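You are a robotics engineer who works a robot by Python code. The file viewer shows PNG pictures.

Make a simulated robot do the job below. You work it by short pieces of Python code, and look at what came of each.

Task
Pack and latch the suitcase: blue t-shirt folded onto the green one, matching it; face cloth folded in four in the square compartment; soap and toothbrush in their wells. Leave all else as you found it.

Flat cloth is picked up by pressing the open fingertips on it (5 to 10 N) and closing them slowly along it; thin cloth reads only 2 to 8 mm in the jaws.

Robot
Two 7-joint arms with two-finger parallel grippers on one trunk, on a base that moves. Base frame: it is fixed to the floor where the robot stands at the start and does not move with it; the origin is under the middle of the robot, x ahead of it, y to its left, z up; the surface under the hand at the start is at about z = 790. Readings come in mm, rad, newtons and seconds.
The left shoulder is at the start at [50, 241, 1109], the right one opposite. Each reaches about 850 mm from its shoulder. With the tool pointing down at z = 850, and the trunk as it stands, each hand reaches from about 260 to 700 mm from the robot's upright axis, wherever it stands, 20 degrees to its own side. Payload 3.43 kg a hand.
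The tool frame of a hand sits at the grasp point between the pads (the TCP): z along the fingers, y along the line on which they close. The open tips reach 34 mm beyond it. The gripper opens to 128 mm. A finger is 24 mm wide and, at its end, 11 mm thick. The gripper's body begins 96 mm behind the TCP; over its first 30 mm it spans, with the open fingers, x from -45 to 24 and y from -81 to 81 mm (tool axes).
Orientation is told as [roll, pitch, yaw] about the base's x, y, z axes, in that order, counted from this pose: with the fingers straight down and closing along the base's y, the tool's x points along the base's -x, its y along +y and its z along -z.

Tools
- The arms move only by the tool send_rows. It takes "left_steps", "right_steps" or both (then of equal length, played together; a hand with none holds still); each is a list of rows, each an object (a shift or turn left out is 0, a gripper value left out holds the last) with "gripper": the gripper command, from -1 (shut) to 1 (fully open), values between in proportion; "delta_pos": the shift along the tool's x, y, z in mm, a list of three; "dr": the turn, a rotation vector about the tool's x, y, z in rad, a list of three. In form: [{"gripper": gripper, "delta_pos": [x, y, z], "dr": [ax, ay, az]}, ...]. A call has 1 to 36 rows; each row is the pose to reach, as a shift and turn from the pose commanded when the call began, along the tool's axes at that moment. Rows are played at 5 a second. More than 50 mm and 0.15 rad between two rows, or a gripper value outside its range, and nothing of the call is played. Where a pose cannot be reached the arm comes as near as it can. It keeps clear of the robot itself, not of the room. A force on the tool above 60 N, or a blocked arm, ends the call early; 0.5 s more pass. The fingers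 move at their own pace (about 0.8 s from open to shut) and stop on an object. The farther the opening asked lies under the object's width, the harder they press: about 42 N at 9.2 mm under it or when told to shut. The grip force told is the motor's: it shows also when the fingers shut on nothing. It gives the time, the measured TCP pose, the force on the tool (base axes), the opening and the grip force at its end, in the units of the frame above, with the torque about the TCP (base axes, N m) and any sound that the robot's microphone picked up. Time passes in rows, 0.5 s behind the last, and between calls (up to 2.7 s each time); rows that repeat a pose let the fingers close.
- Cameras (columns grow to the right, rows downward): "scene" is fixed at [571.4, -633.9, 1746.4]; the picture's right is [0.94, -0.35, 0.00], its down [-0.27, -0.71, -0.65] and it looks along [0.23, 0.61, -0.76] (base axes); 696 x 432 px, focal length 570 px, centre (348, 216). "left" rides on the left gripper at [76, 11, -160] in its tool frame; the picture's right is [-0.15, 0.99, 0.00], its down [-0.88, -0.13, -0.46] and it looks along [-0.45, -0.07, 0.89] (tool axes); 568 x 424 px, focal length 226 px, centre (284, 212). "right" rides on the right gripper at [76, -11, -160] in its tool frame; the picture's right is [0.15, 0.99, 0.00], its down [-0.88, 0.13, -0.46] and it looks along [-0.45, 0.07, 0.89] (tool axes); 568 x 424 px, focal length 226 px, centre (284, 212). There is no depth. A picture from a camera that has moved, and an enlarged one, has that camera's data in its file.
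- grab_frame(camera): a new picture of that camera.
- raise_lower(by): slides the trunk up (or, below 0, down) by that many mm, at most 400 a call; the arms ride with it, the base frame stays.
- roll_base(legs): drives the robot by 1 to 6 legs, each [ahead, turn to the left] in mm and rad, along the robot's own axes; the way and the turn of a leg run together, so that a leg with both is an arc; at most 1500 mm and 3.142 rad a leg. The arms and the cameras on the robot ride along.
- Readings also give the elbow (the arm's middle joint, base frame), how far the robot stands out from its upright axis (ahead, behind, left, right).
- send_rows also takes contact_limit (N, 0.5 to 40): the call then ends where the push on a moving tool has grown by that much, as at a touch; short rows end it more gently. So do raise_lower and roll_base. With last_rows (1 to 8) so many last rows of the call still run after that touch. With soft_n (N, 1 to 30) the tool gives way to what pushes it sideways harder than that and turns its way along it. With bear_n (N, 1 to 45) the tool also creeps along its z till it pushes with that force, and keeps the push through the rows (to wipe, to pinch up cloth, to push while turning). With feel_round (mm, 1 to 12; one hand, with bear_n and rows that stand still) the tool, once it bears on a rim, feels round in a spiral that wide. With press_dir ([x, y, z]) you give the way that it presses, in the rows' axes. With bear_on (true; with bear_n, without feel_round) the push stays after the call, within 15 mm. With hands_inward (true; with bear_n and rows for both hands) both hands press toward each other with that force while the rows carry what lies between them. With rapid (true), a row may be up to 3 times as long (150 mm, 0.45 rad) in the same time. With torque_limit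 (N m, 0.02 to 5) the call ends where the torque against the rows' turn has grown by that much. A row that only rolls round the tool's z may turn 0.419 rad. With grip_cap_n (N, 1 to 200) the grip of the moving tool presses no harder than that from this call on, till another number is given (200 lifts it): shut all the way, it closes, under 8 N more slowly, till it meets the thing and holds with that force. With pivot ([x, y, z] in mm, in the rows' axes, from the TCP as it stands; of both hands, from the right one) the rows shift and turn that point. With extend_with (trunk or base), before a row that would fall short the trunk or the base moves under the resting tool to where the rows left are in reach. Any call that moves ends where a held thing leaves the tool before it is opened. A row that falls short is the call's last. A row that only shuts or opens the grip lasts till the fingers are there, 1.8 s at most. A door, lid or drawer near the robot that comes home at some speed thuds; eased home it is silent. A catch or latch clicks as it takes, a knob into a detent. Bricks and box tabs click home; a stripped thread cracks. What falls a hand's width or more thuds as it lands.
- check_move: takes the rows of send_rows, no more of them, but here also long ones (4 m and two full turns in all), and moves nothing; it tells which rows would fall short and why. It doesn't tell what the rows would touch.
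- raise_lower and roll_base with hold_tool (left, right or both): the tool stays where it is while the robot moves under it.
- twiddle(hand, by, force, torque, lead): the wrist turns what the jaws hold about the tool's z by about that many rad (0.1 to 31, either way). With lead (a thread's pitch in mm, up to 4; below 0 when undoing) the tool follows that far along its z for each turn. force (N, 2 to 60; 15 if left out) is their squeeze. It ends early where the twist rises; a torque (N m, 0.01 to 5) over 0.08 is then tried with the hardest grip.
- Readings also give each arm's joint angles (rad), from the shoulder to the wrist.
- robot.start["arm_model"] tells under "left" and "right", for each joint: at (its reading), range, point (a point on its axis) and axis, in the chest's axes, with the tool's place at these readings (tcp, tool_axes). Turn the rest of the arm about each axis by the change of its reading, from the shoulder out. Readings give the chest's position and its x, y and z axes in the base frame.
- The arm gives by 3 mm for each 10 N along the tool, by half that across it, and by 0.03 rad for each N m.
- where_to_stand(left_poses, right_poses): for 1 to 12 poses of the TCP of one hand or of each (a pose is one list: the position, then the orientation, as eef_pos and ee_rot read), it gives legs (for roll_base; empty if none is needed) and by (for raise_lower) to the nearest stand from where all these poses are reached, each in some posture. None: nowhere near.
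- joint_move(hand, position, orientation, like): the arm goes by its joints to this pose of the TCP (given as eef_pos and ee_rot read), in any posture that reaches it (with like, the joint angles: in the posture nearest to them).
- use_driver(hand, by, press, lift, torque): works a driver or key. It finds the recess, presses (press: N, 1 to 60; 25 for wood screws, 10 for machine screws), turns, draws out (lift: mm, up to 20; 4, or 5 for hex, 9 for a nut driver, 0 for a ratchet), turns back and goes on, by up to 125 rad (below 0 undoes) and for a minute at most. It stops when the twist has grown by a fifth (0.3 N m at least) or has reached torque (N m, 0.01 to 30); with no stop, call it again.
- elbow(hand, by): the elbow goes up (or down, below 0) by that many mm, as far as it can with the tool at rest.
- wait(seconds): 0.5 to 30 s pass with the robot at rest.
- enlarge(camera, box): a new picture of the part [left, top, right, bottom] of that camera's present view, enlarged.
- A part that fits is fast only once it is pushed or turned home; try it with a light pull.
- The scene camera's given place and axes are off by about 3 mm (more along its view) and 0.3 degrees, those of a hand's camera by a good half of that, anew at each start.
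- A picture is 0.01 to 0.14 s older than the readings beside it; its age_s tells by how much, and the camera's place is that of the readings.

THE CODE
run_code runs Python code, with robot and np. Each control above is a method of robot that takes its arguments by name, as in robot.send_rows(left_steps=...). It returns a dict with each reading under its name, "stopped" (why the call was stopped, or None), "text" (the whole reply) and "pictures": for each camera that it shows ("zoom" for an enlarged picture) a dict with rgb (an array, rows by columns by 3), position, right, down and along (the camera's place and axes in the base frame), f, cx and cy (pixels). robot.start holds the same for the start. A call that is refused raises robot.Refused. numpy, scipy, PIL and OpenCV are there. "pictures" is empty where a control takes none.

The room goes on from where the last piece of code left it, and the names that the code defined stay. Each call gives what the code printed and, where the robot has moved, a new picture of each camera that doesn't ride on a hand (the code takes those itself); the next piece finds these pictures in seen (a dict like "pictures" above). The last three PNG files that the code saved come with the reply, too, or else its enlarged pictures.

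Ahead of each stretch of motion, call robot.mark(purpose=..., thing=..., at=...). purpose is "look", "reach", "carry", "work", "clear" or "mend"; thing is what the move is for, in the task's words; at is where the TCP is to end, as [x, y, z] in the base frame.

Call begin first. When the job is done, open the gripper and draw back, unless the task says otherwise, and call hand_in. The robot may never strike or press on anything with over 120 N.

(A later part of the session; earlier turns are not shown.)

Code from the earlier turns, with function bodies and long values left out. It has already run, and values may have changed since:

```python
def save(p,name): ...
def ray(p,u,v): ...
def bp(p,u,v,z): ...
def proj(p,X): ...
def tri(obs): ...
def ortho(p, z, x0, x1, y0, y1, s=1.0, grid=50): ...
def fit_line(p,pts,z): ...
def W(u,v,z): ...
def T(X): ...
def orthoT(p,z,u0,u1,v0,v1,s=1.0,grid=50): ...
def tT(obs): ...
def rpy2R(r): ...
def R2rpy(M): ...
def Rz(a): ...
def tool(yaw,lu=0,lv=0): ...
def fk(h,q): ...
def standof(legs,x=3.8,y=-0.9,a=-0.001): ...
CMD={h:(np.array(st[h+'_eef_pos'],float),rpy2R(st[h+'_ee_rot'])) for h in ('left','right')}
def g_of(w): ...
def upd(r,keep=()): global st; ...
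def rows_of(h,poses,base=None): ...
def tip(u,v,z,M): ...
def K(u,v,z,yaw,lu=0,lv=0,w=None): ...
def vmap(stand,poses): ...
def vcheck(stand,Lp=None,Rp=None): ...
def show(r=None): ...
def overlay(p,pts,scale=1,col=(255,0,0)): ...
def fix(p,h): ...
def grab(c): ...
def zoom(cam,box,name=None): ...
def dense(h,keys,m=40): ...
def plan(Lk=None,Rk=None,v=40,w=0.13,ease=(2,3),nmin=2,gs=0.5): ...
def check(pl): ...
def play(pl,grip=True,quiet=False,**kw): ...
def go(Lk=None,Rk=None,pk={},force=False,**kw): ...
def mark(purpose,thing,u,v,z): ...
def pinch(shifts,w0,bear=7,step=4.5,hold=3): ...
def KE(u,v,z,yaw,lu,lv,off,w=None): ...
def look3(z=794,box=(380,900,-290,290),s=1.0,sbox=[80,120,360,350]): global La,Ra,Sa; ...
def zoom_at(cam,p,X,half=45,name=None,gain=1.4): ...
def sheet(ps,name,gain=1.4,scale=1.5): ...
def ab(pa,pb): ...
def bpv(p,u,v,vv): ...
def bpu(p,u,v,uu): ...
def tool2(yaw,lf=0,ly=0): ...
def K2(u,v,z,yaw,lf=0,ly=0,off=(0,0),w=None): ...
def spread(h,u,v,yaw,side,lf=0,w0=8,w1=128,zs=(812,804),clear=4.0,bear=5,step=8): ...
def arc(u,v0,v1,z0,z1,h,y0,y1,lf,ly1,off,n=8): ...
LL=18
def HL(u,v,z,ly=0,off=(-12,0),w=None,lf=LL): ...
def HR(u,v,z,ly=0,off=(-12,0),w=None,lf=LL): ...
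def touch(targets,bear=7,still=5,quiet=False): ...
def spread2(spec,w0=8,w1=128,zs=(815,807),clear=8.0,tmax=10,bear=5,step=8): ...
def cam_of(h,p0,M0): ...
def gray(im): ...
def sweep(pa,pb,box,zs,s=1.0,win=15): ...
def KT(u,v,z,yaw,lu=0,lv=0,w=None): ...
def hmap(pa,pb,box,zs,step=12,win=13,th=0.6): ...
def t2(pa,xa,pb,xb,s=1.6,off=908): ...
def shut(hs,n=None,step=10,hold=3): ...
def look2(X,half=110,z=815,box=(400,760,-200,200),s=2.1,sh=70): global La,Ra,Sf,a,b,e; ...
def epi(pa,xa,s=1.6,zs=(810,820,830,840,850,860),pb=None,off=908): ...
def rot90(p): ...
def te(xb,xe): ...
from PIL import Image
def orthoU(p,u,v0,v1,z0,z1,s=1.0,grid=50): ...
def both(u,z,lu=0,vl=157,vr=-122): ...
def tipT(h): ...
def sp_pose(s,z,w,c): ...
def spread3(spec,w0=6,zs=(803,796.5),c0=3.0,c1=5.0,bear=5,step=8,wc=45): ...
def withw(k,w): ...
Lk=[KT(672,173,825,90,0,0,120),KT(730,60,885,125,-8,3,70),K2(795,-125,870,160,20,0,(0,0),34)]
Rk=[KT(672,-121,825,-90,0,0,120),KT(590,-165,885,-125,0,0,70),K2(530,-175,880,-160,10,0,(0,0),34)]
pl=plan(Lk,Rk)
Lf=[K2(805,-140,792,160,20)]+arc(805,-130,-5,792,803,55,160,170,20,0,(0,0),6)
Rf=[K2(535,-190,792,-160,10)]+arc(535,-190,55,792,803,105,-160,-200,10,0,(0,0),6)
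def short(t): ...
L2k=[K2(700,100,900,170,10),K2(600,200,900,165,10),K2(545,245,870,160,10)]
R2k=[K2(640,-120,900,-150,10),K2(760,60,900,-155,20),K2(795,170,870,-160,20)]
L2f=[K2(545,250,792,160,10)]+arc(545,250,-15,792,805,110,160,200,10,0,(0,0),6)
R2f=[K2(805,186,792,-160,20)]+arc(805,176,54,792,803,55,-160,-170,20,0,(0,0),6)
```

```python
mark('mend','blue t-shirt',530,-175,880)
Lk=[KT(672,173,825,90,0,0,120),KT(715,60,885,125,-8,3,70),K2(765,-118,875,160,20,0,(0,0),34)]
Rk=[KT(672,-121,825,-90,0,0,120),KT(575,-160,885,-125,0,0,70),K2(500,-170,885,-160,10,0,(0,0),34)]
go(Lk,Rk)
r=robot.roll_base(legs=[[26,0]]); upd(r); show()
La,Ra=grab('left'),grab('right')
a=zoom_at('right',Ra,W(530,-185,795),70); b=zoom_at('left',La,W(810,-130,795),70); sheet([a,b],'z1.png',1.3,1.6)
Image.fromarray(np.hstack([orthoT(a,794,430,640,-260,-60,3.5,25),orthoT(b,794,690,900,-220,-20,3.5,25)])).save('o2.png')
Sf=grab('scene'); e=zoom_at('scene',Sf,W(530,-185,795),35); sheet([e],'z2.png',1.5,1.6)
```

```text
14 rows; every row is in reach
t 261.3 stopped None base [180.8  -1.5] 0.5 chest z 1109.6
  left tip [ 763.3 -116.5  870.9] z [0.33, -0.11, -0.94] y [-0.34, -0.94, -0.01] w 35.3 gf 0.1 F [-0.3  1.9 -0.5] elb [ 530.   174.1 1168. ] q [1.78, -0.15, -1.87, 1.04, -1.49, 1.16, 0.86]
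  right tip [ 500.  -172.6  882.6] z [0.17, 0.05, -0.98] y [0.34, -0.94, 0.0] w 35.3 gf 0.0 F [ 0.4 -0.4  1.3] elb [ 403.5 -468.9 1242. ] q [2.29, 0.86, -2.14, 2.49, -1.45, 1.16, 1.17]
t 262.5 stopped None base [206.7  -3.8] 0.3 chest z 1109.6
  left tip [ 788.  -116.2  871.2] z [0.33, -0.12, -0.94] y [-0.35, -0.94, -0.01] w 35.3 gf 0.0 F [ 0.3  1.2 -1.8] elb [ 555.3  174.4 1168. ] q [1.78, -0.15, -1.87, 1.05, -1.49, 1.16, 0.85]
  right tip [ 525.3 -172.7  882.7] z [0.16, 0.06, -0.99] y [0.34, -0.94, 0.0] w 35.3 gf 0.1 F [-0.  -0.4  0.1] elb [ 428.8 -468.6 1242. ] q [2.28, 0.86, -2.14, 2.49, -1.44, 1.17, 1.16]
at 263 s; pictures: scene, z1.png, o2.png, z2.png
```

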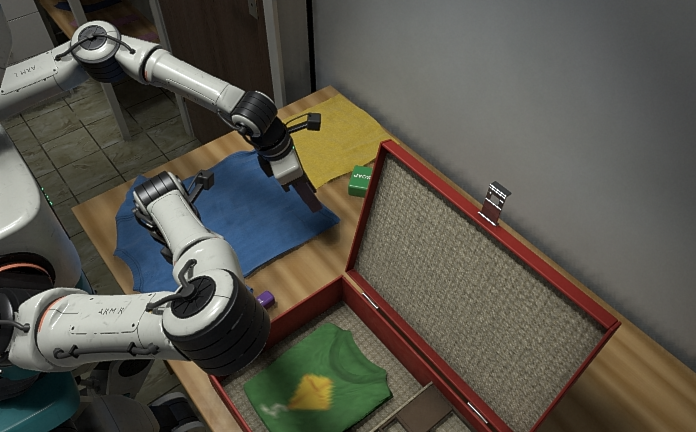

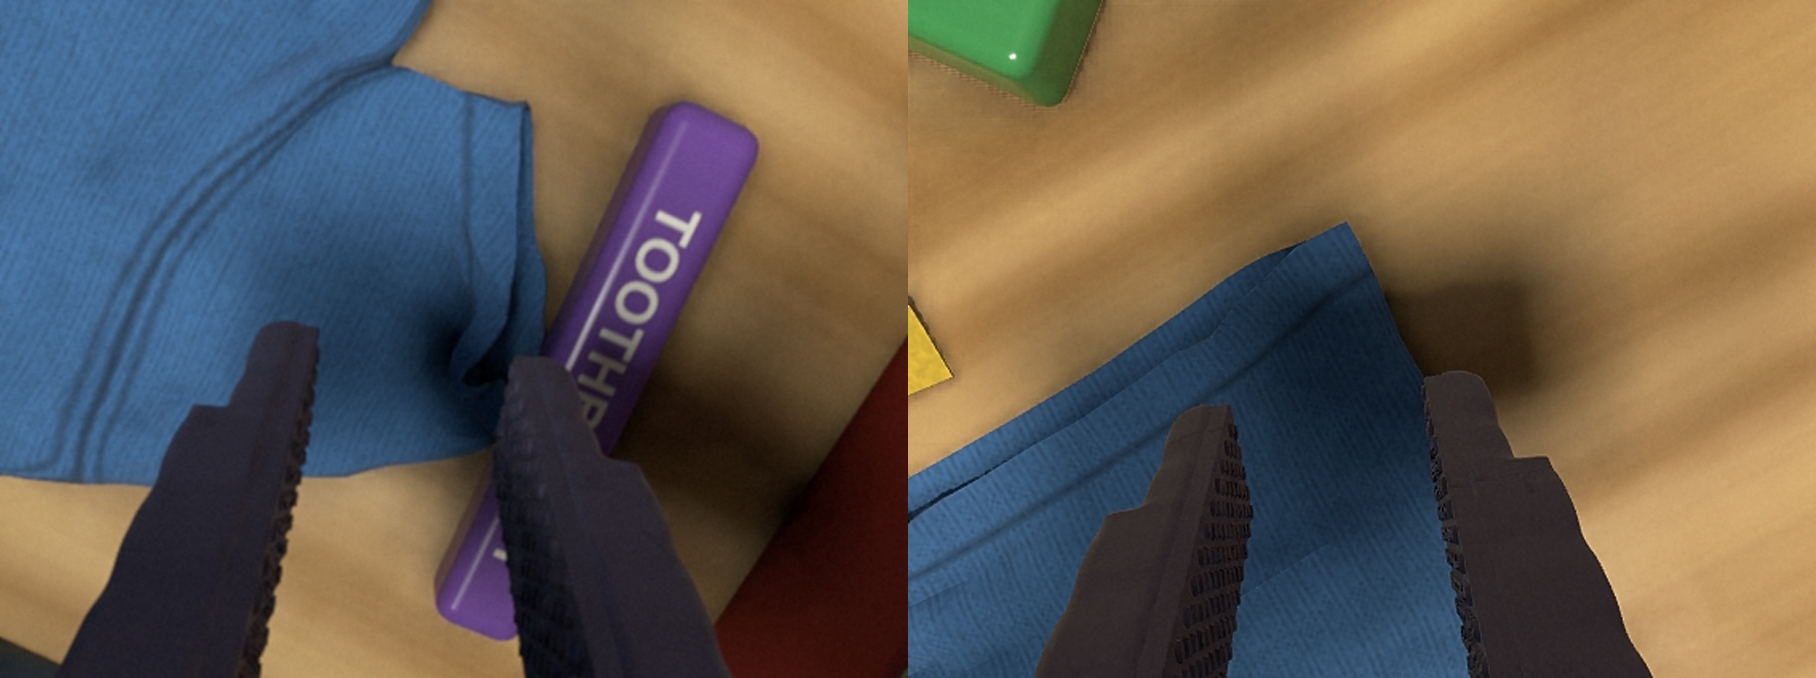

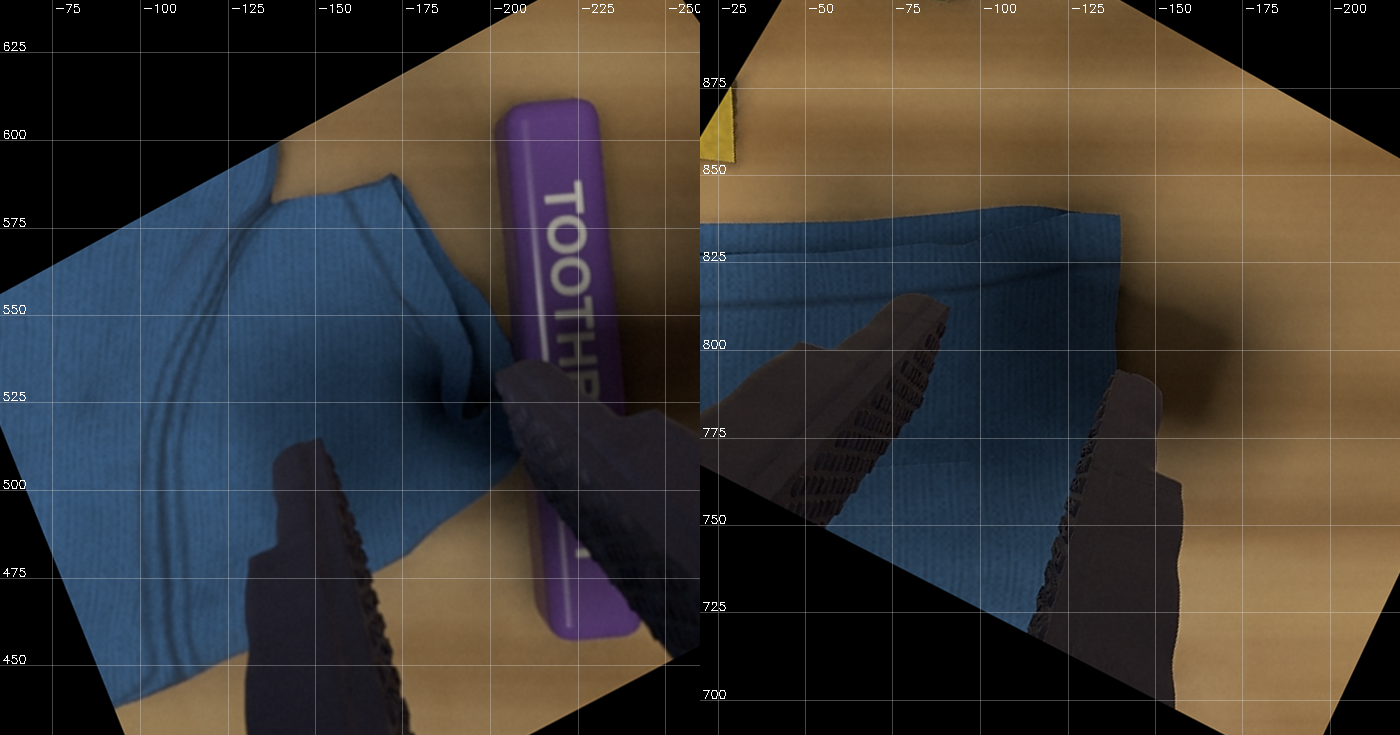

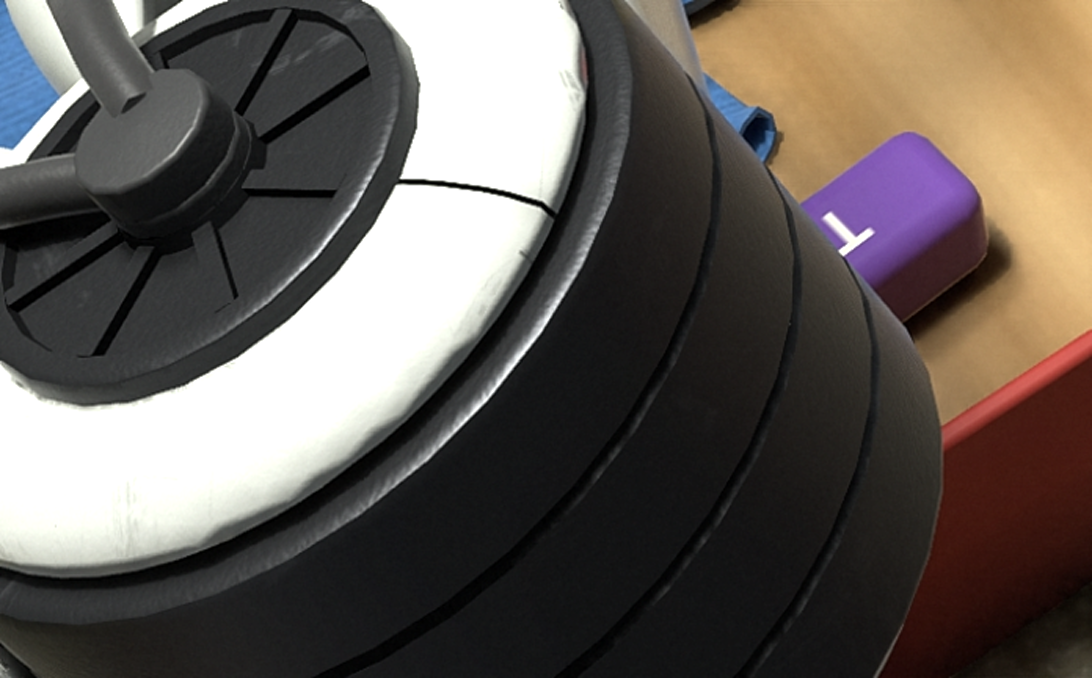

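```python
mark('mend','blue t-shirt',526,-175,792)
def LP(z,w=None): return K2(813,-129.5,z,168,19,0,(0,0),w)
def RP(z,w=None): return K2(526,-175.5,z,-178,8,0,(0,0),w)
print(short(vcheck(None,[LP(820),LP(795)],[RP(820),RP(795)])))
go([LP(815,31)],[RP(818,33)],pk=dict(v=25))
touch({'left':[LP(z) for z in (806,799)],'right':[RP(z) for z in (806,797)]},bear=7,still=5)
La,Ra=grab('left'),grab('right')
a=zoom('right',[200,110,380,250]); b=zoom('left',[200,110,380,250]); sheet([a,b],'z1.png',1.5,1.6)
```

```text
OK
6 rows; every row is in reach
t 264.5 stopped None base [206.9  -3.9] 0.3 chest z 1107.9
  left tip [ 813.2 -129.3  815.3] z [0.32, -0.07, -0.95] y [-0.21, -0.98, -0.0] w 32.5 gf 0.0 F [ 0.   0.7 -1.2] elb [ 546.4  126.9 1107. ] q [1.58, -0.31, -1.79, 0.7, -1.64, 1.21, 0.84]
  right tip [ 525.9 -175.5  817.8] z [0.14, 0.01, -0.99] y [0.03, -1.0, -0.0] w 32.2 gf 0.2 F [0.6 0.8 1.2] elb [ 468.4 -446.6 1217. ] q [2.11, 0.76, -2.23, 2.47, -1.69, 1.11, 1.61]
t 266.0 stopped None base [206.9  -3.9] 0.3 chest z 1107.9
  left tip [ 816.  -129.7  794.3] z [0.32, -0.06, -0.94] y [-0.21, -0.98, -0.01] w 32.5 gf 0.0 F [-1.2  1.1  7.6] elb [ 542.4  117.6 1093. ] q [1.54, -0.34, -1.81, 0.63, -1.66, 1.18, 0.82]
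  right tip [ 527.2 -175.6  794.4] z [0.14, 0.0, -0.99] y [0.04, -1.0, 0.0] w 32.5 gf 0.2 F [-0.  -1.1  6.9] elb [ 479.4 -441.7 1203. ] q [2.03, 0.74, -2.26, 2.45, -1.79, 1.09, 1.65]
  > left_mean force: [-1.05, 0.83, 6.58]
  > right_mean force: [0.21, -1.01, 7.47]
at 266 s; pictures: scene, z1.png
```

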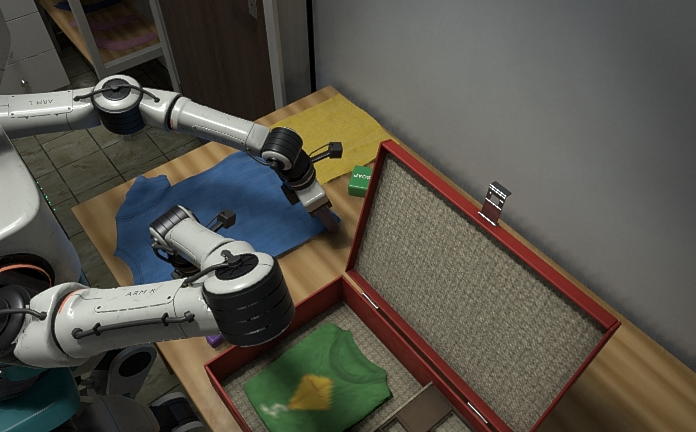

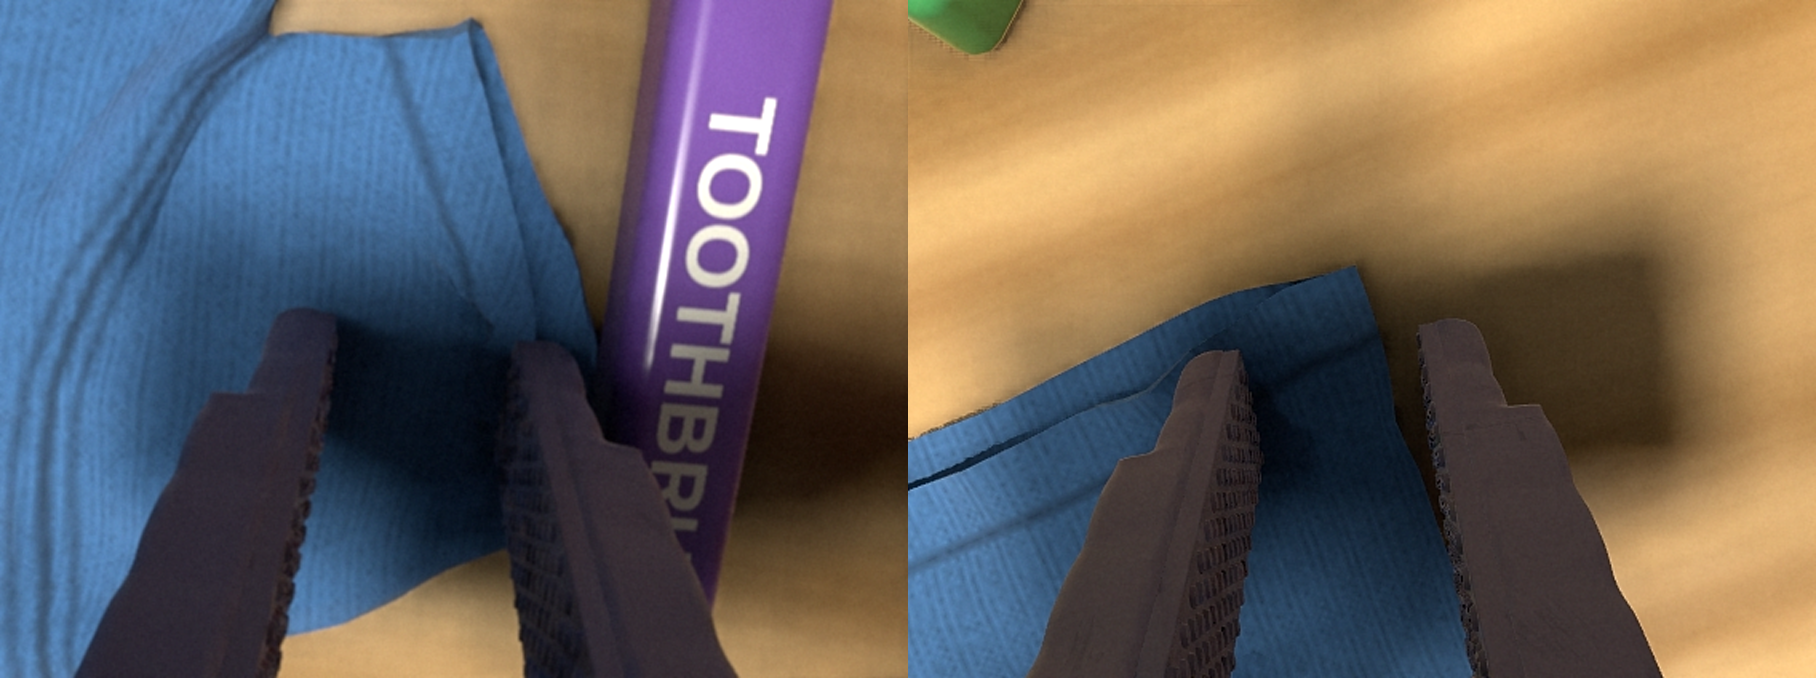

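```python
def inner_shift(h,sign,w):
    y=T(CMD[h][1][:,1]); return (sign*y[0]*(w/2-2),sign*y[1]*(w/2-2),0)
pinch({'left':inner_shift('left',-1,32),'right':inner_shift('right',-1,32)},32)
a=zoom('right',[200,110,380,250]); b=zoom('left',[200,110,380,250]); sheet([a,b],'z1.png',1.5,1.6)
```

```text
t 268.4 stopped None base [206.9  -3.9] 0.3 chest z 1107.9
  left tip [ 819.2 -118.6  794.6] z [0.32, -0.07, -0.95] y [-0.21, -0.98, 0.0] w 4.2 gf 14.4 F [-0.1 -1.6  7.7] elb [ 549.5  133.2 1096. ] q [1.54, -0.28, -1.81, 0.7, -1.65, 1.17, 0.82]
  right tip [ 526.6 -161.8  794.5] z [0.15, 0.0, -0.99] y [0.03, -1.0, 0.0] w 2.8 gf 5.8 F [ 1.3 -1.8  6.6] elb [ 491.6 -426.6 1204. ] q [2.01, 0.68, -2.23, 2.44, -1.78, 1.1, 1.7]
  > left_mean force: [0.33, -1.64, 7.83]
  > right_mean force: [1.79, -1.18, 6.52]
at 268 s; pictures: scene, z1.png
```

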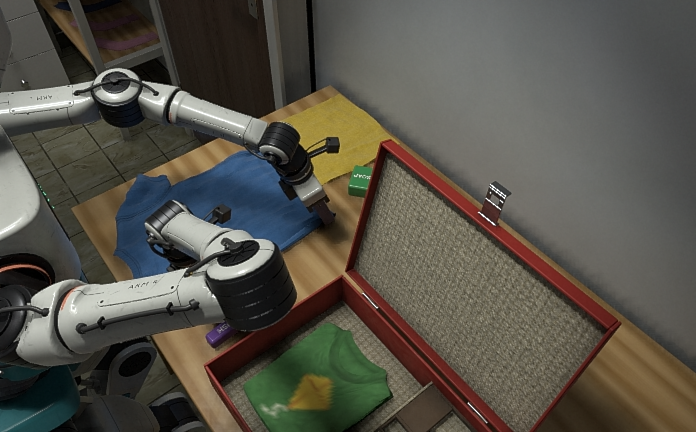

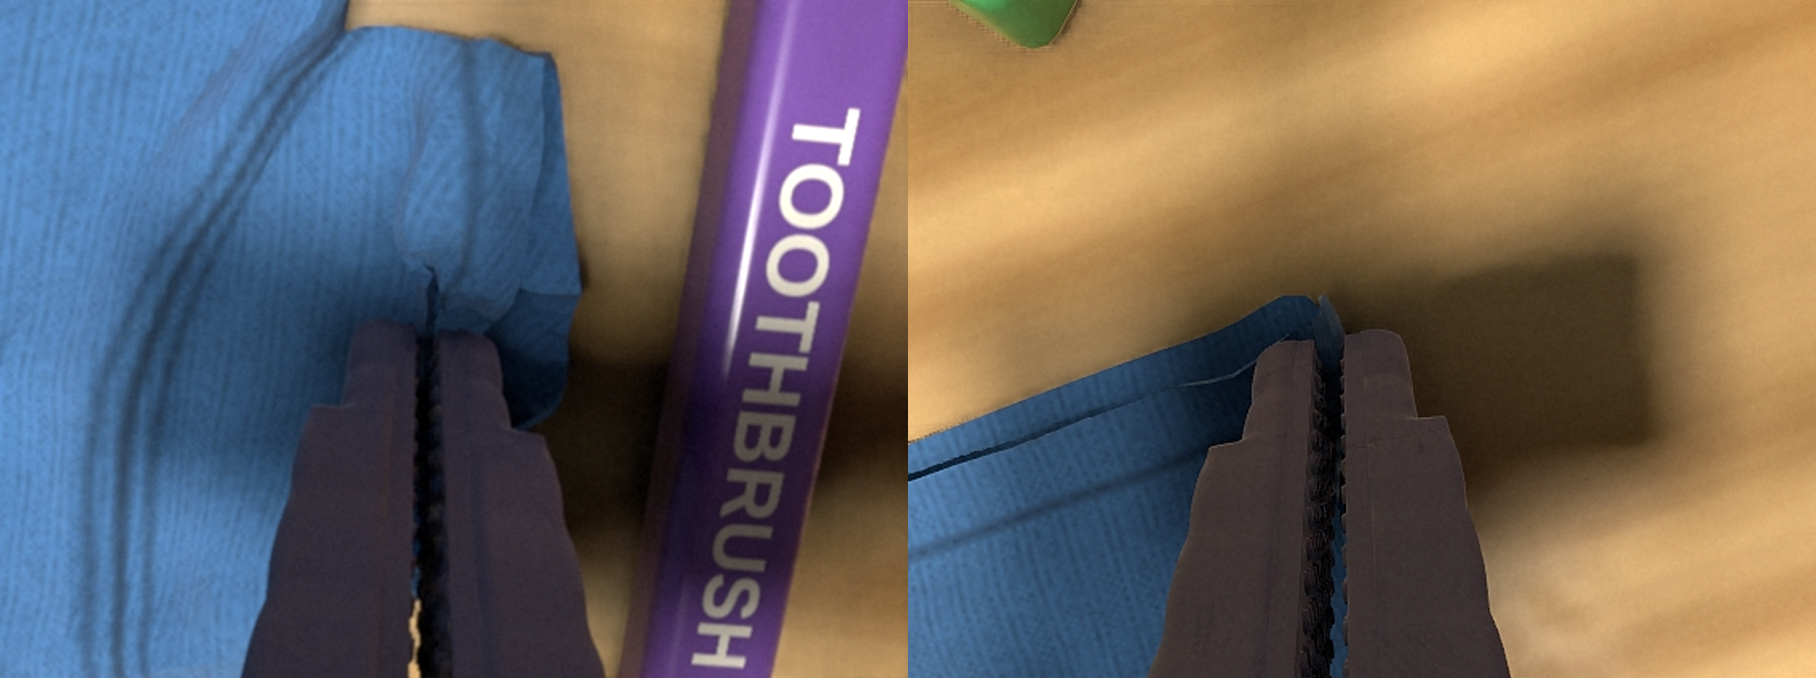

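```python
mark('mend','blue t-shirt',526,14,808)
Lf=arc(819,-118.6,-28,795,808,38,168,176,19,0,(0,0),8)
Rf=arc(526,-161.8,14,795,810,74,-178,-190,8,0,(0,0),8)
go(Lf,Rf,pk=dict(v=20))
look3(z=797,box=(380,880,-200,260),s=1.3)
```

```text
16 rows; every row is in reach
t 271.9 stopped None base [206.9  -3.9] 0.3 chest z 1110.2
  left tip [819.2 -25.3 803.7] z [0.32, -0.01, -0.95] y [-0.07, -1.0, -0.01] w 3.8 gf 13.7 F [-0.6  0.5 -0.5] elb [ 566.4  222.3 1119. ] q [1.62, 0.01, -1.84, 1.08, -1.7, 1.19, 1.06]
  right tip [526.5  14.4 807.9] z [0.13, -0.02, -0.99] y [-0.17, -0.99, -0.01] w 2.4 gf 4.8 F [0.3 1.  0.6] elb [ 547.9 -236.8 1224. ] q [1.97, 0.04, -2.0, 2.04, -1.49, 1.09, 2.1]
at 272 s; pictures: scene, z1.png, o2.png, o3.png
```

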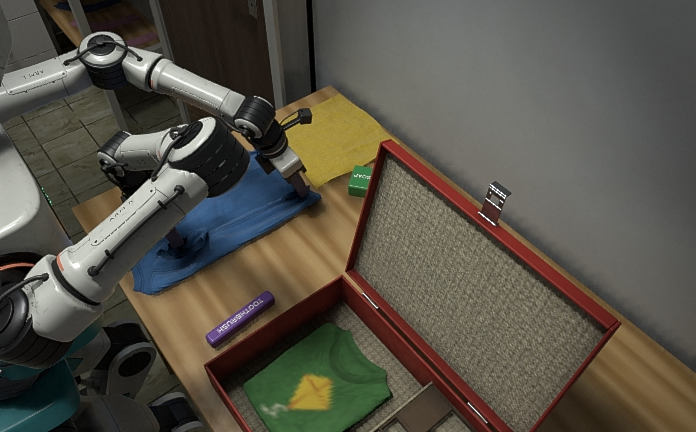

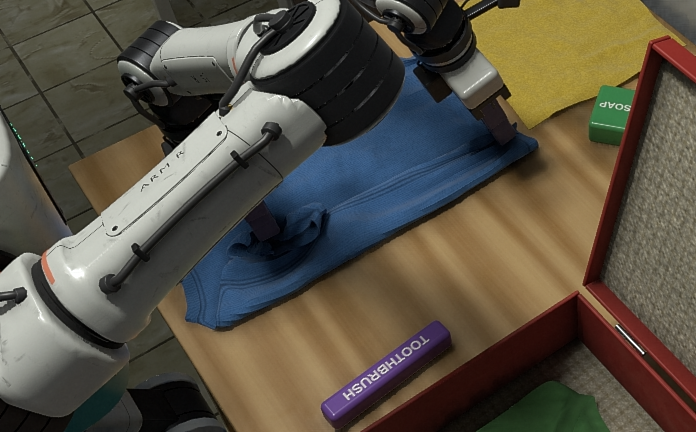

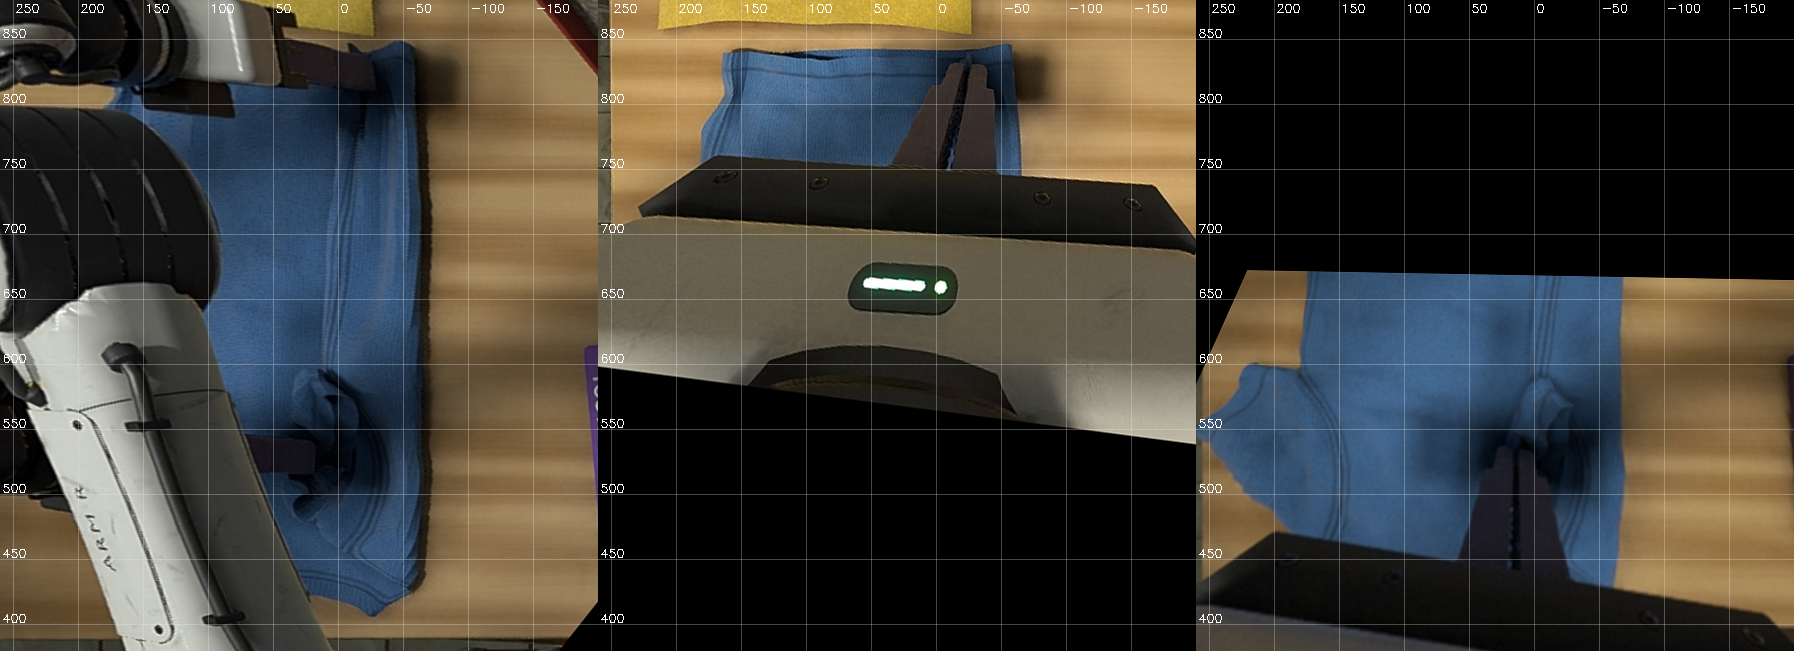

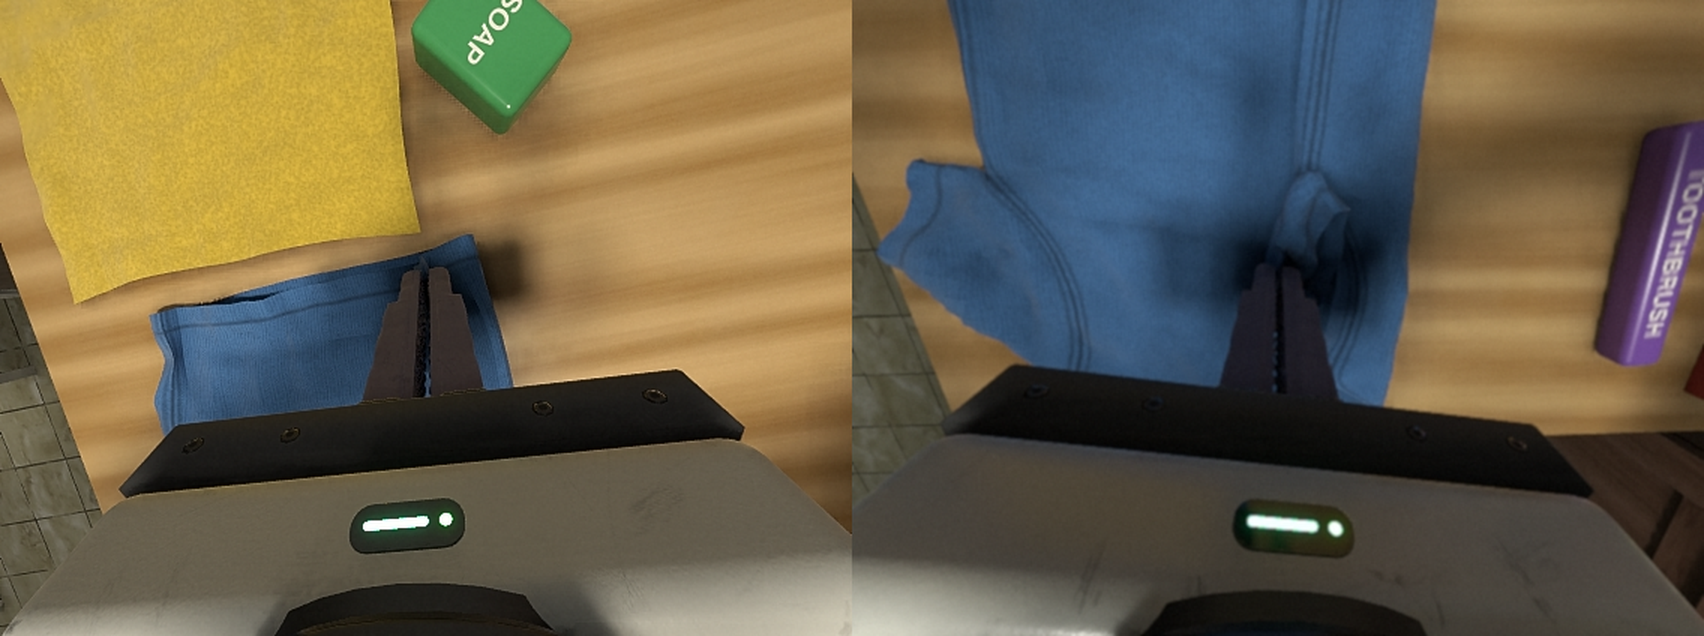

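```python
mark('mend','blue t-shirt',522,-45,797)
go([K2(819,-26,802,176,19,0,(0,0),18)],[K2(526,14,804,-190,8,0,(0,0),18)],pk=dict(gs=0.1,ease=(0,0)))
SL=(815,-57,176,1,19,66); SR=(522,-62,-182,1,8,122)
go([K2(813,-25,826,176,19,0,(0,0),18),K2(811,-40,830,176,19,0,(0,0),10),withw(sp_pose(SL,816,6,3),6)],
   [K2(523,16,836,-190,8,0,(0,0),18),K2(520,-35,842,-185,8,0,(0,0),10),withw(sp_pose(SR,818,6,3),6)],pk=dict(v=25))
spread3({'left':SL,'right':SR},zs=(807,800),c0=3,c1=6)
look3(z=797,box=(380,880,-200,260),s=1.3)
```

```text
3 rows; every row is in reach
t 272.9 stopped None base [206.9  -3.9] 0.3 chest z 1110.1
  left tip [818.4 -26.  801.9] z [0.32, -0.02, -0.95] y [-0.07, -1.0, 0.0] w 17.8 gf 0.0 F [ 0.3  0.9 -0.6] elb [ 567.3  225.2 1118. ] q [1.61, 0.02, -1.84, 1.09, -1.7, 1.18, 1.06]
  right tip [526.2  14.6 802.2] z [0.13, -0.02, -0.99] y [-0.17, -0.99, -0.01] w 18.5 gf 0.0 F [ 0.3 -0.1  1. ] elb [ 548.6 -234.9 1221. ] q [1.96, 0.03, -2.01, 2.04, -1.51, 1.09, 2.11]
8 rows; every row is in reach
t 275.3 stopped None base [206.9  -3.9] 0.3 chest z 1109.0
  left tip [814.9 -43.2 817. ] z [0.33, 0.07, -0.94] y [-0.04, -0.99, -0.09] w 8.0 gf 0.0 F [-0.5  0.4 -1.6] elb [ 562.2  182.7 1125. ] q [1.64, -0.12, -1.85, 0.96, -1.69, 1.29, 1.08]
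  right tip [522.3 -48.  817.5] z [0.13, 0.1, -0.99] y [-0.01, -0.99, -0.11] w 7.0 gf 0.0 F [-0.4 -0.1  0.6] elb [ 530.9 -336.3 1228. ] q [2.01, 0.36, -2.06, 2.31, -1.64, 1.0, 1.94]
not yet pressing [('left', [0.1, 1.7, 6.0]), ('right', [-1.0, 0.9, 2.1])]
not yet pressing [('left', [0.1, 1.5, 5.8]), ('right', [-0.6, -0.4, 2.2])]
left pin 817.1 -57.6 795.8 [0.1, 1.6, 5.8]
right pin 522.1 -61.3 795.4 [-0.8, 0.5, 2.7]
t 282.7 stopped None base [206.9  -3.9] 0.2 chest z 1109.1
  left tip [819.5 -16.  798.3] z [0.33, 0.03, -0.94] y [-0.05, -1.0, -0.05] w 66.1 gf 1.0 F [-0.2 -1.   4.7] elb [ 567.1  217.9 1117. ] q [1.62, -0.0, -1.86, 1.07, -1.72, 1.22, 1.08]
  right tip [524.4   9.  797.6] z [0.14, 0.03, -0.99] y [-0.03, -1.0, -0.03] w 121.8 gf 0.8 F [ 0.6 -1.7  4.8] elb [ 552.9 -254.1 1209. ] q [1.93, 0.09, -2.0, 2.1, -1.61, 1.08, 2.02]
at 283 s; pictures: scene, z1.png, o2.png, o3.png
```

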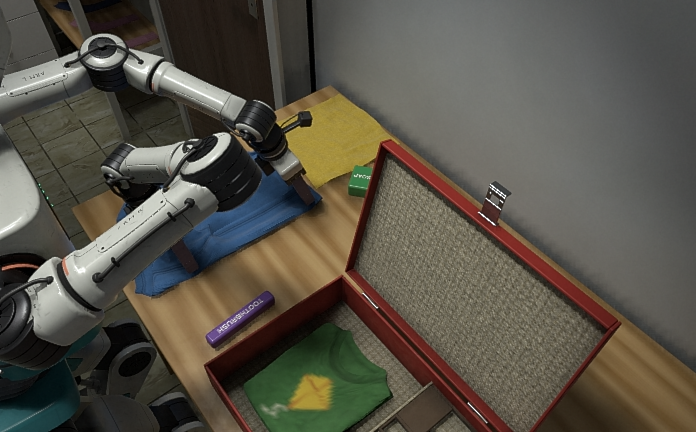

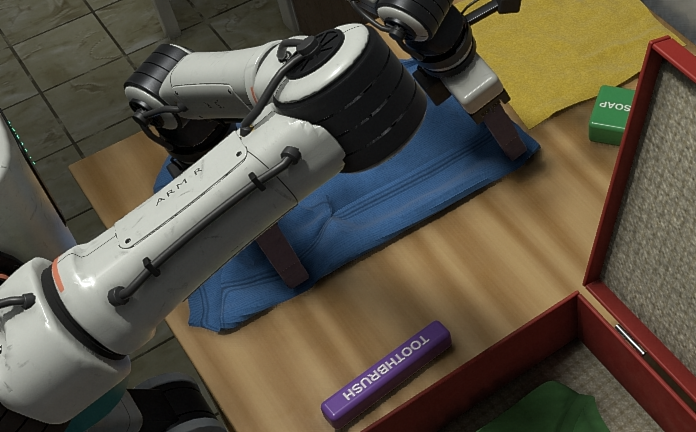

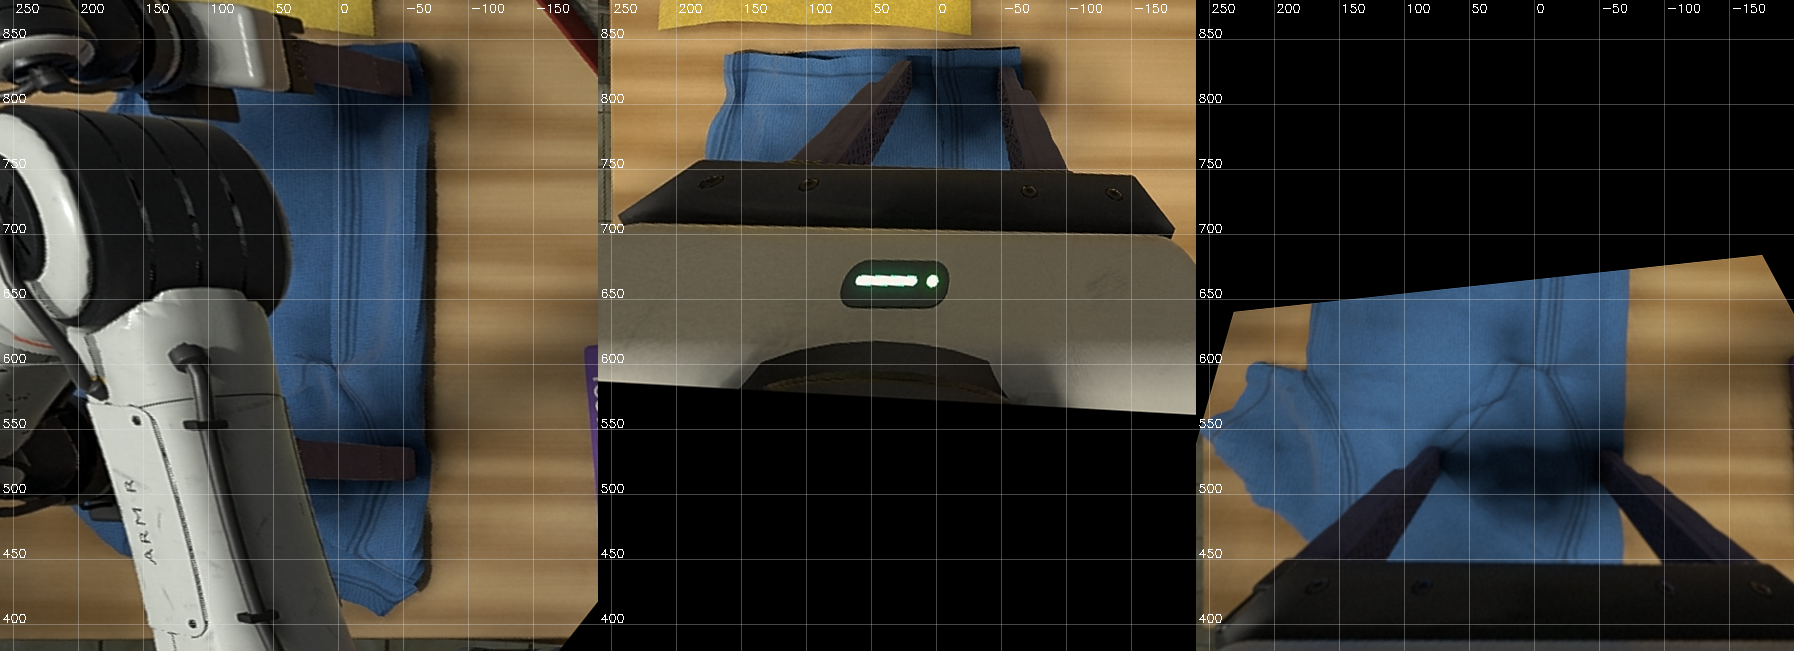

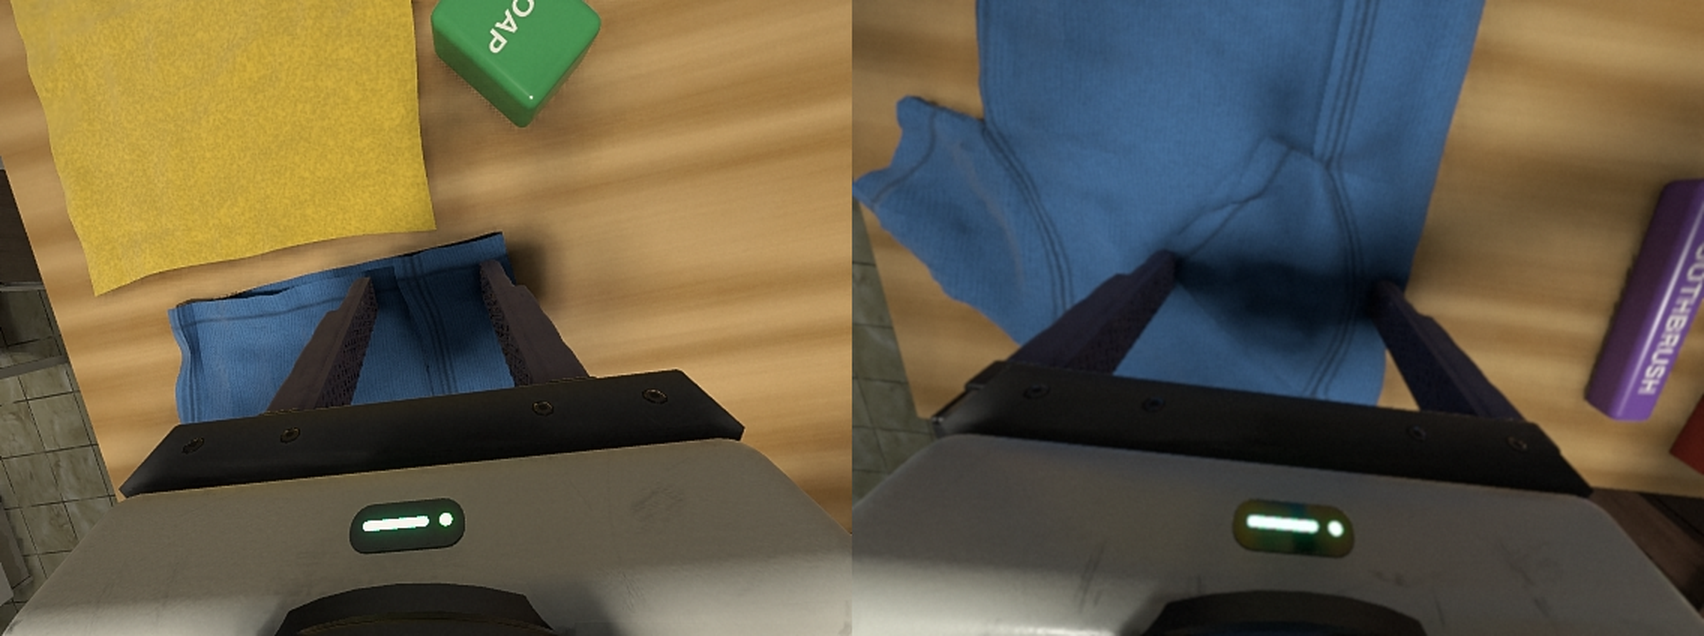

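```python
mark('mend','blue t-shirt',545,235,885)
stand=(207,-4,8.5)
Lh=vmap(stand,[K2(540,228,890,175,8,0,(0,0),34)])[0]; Rh=vmap(stand,[K2(790,150,875,-168,19,0,(0,0),32)])[0]
Lk=[K2(812,-12,835,176,19,0,(0,0),60),K2(740,110,900,176,14,0,(0,0),45),K2(620,190,905,170,10,0,(0,0),36),Lh]
Rk=[K2(521,5,835,-182,8,0,(0,0),110),K2(570,-50,880,-180,10,0,(0,0),70),K2(720,-40,890,-178,16,0,(0,0),40),Rh]
go(Lk,Rk)
r=robot.roll_base(legs=[[0,float(np.radians(8.3))]]); upd(r); show()
La,Ra=grab('left'),grab('right')
a=zoom_at('left',La,W(540,200,795),100); b=zoom_at('right',Ra,W(810,150,795),80); sheet([a,b],'z1.png',1.3,1.6)
Image.fromarray(np.hstack([orthoT(a,795,420,640,90,290,3.5,25),orthoT(b,795,680,900,40,240,3.5,25)])).save('o2.png')
Sf=zoom('scene',[80,120,360,350],'z2.png')
```

```text
15 rows; every row is in reach
t 286.3 stopped None base [206.9  -3.9] 0.3 chest z 1109.0
  left tip [569.4 178.4 889.7] z [0.13, -0.02, -0.99] y [-0.23, -0.97, -0.01] w 32.9 gf 0.0 F [ 0.8  0.2 -1.6] elb [ 450.   472.6 1173. ] q [1.9, 0.92, -1.75, 2.3, -1.48, 1.46, 1.13]
  right tip [806.4  65.6 873.1] z [0.32, 0.03, -0.95] y [0.07, -1.0, -0.01] w 31.5 gf 0.1 F [-0.5  1.1  0.4] elb [ 557.8 -192.7 1174. ] q [1.81, -0.1, -1.91, 1.02, -1.46, 1.22, 1.06]
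t 287.6 stopped None base [207.3  -5.6] 8.7 chest z 1109.0
  left tip [539.7 229.3 890.1] z [0.13, -0.0, -0.99] y [-0.09, -1.0, -0.01] w 32.9 gf 0.1 F [ 0.1  0.8 -1.4] elb [ 377.8  502.9 1173. ] q [1.9, 0.92, -1.75, 2.3, -1.48, 1.46, 1.13]
  right tip [790.4 151.4 873.2] z [0.31, 0.08, -0.95] y [0.21, -0.98, -0.01] w 31.5 gf 0.0 F [-0.5  0.2  0.7] elb [ 581.2 -139.3 1174. ] q [1.81, -0.1, -1.91, 1.02, -1.46, 1.22, 1.06]
at 288 s; pictures: scene, z1.png, o2.png, z2.png
```

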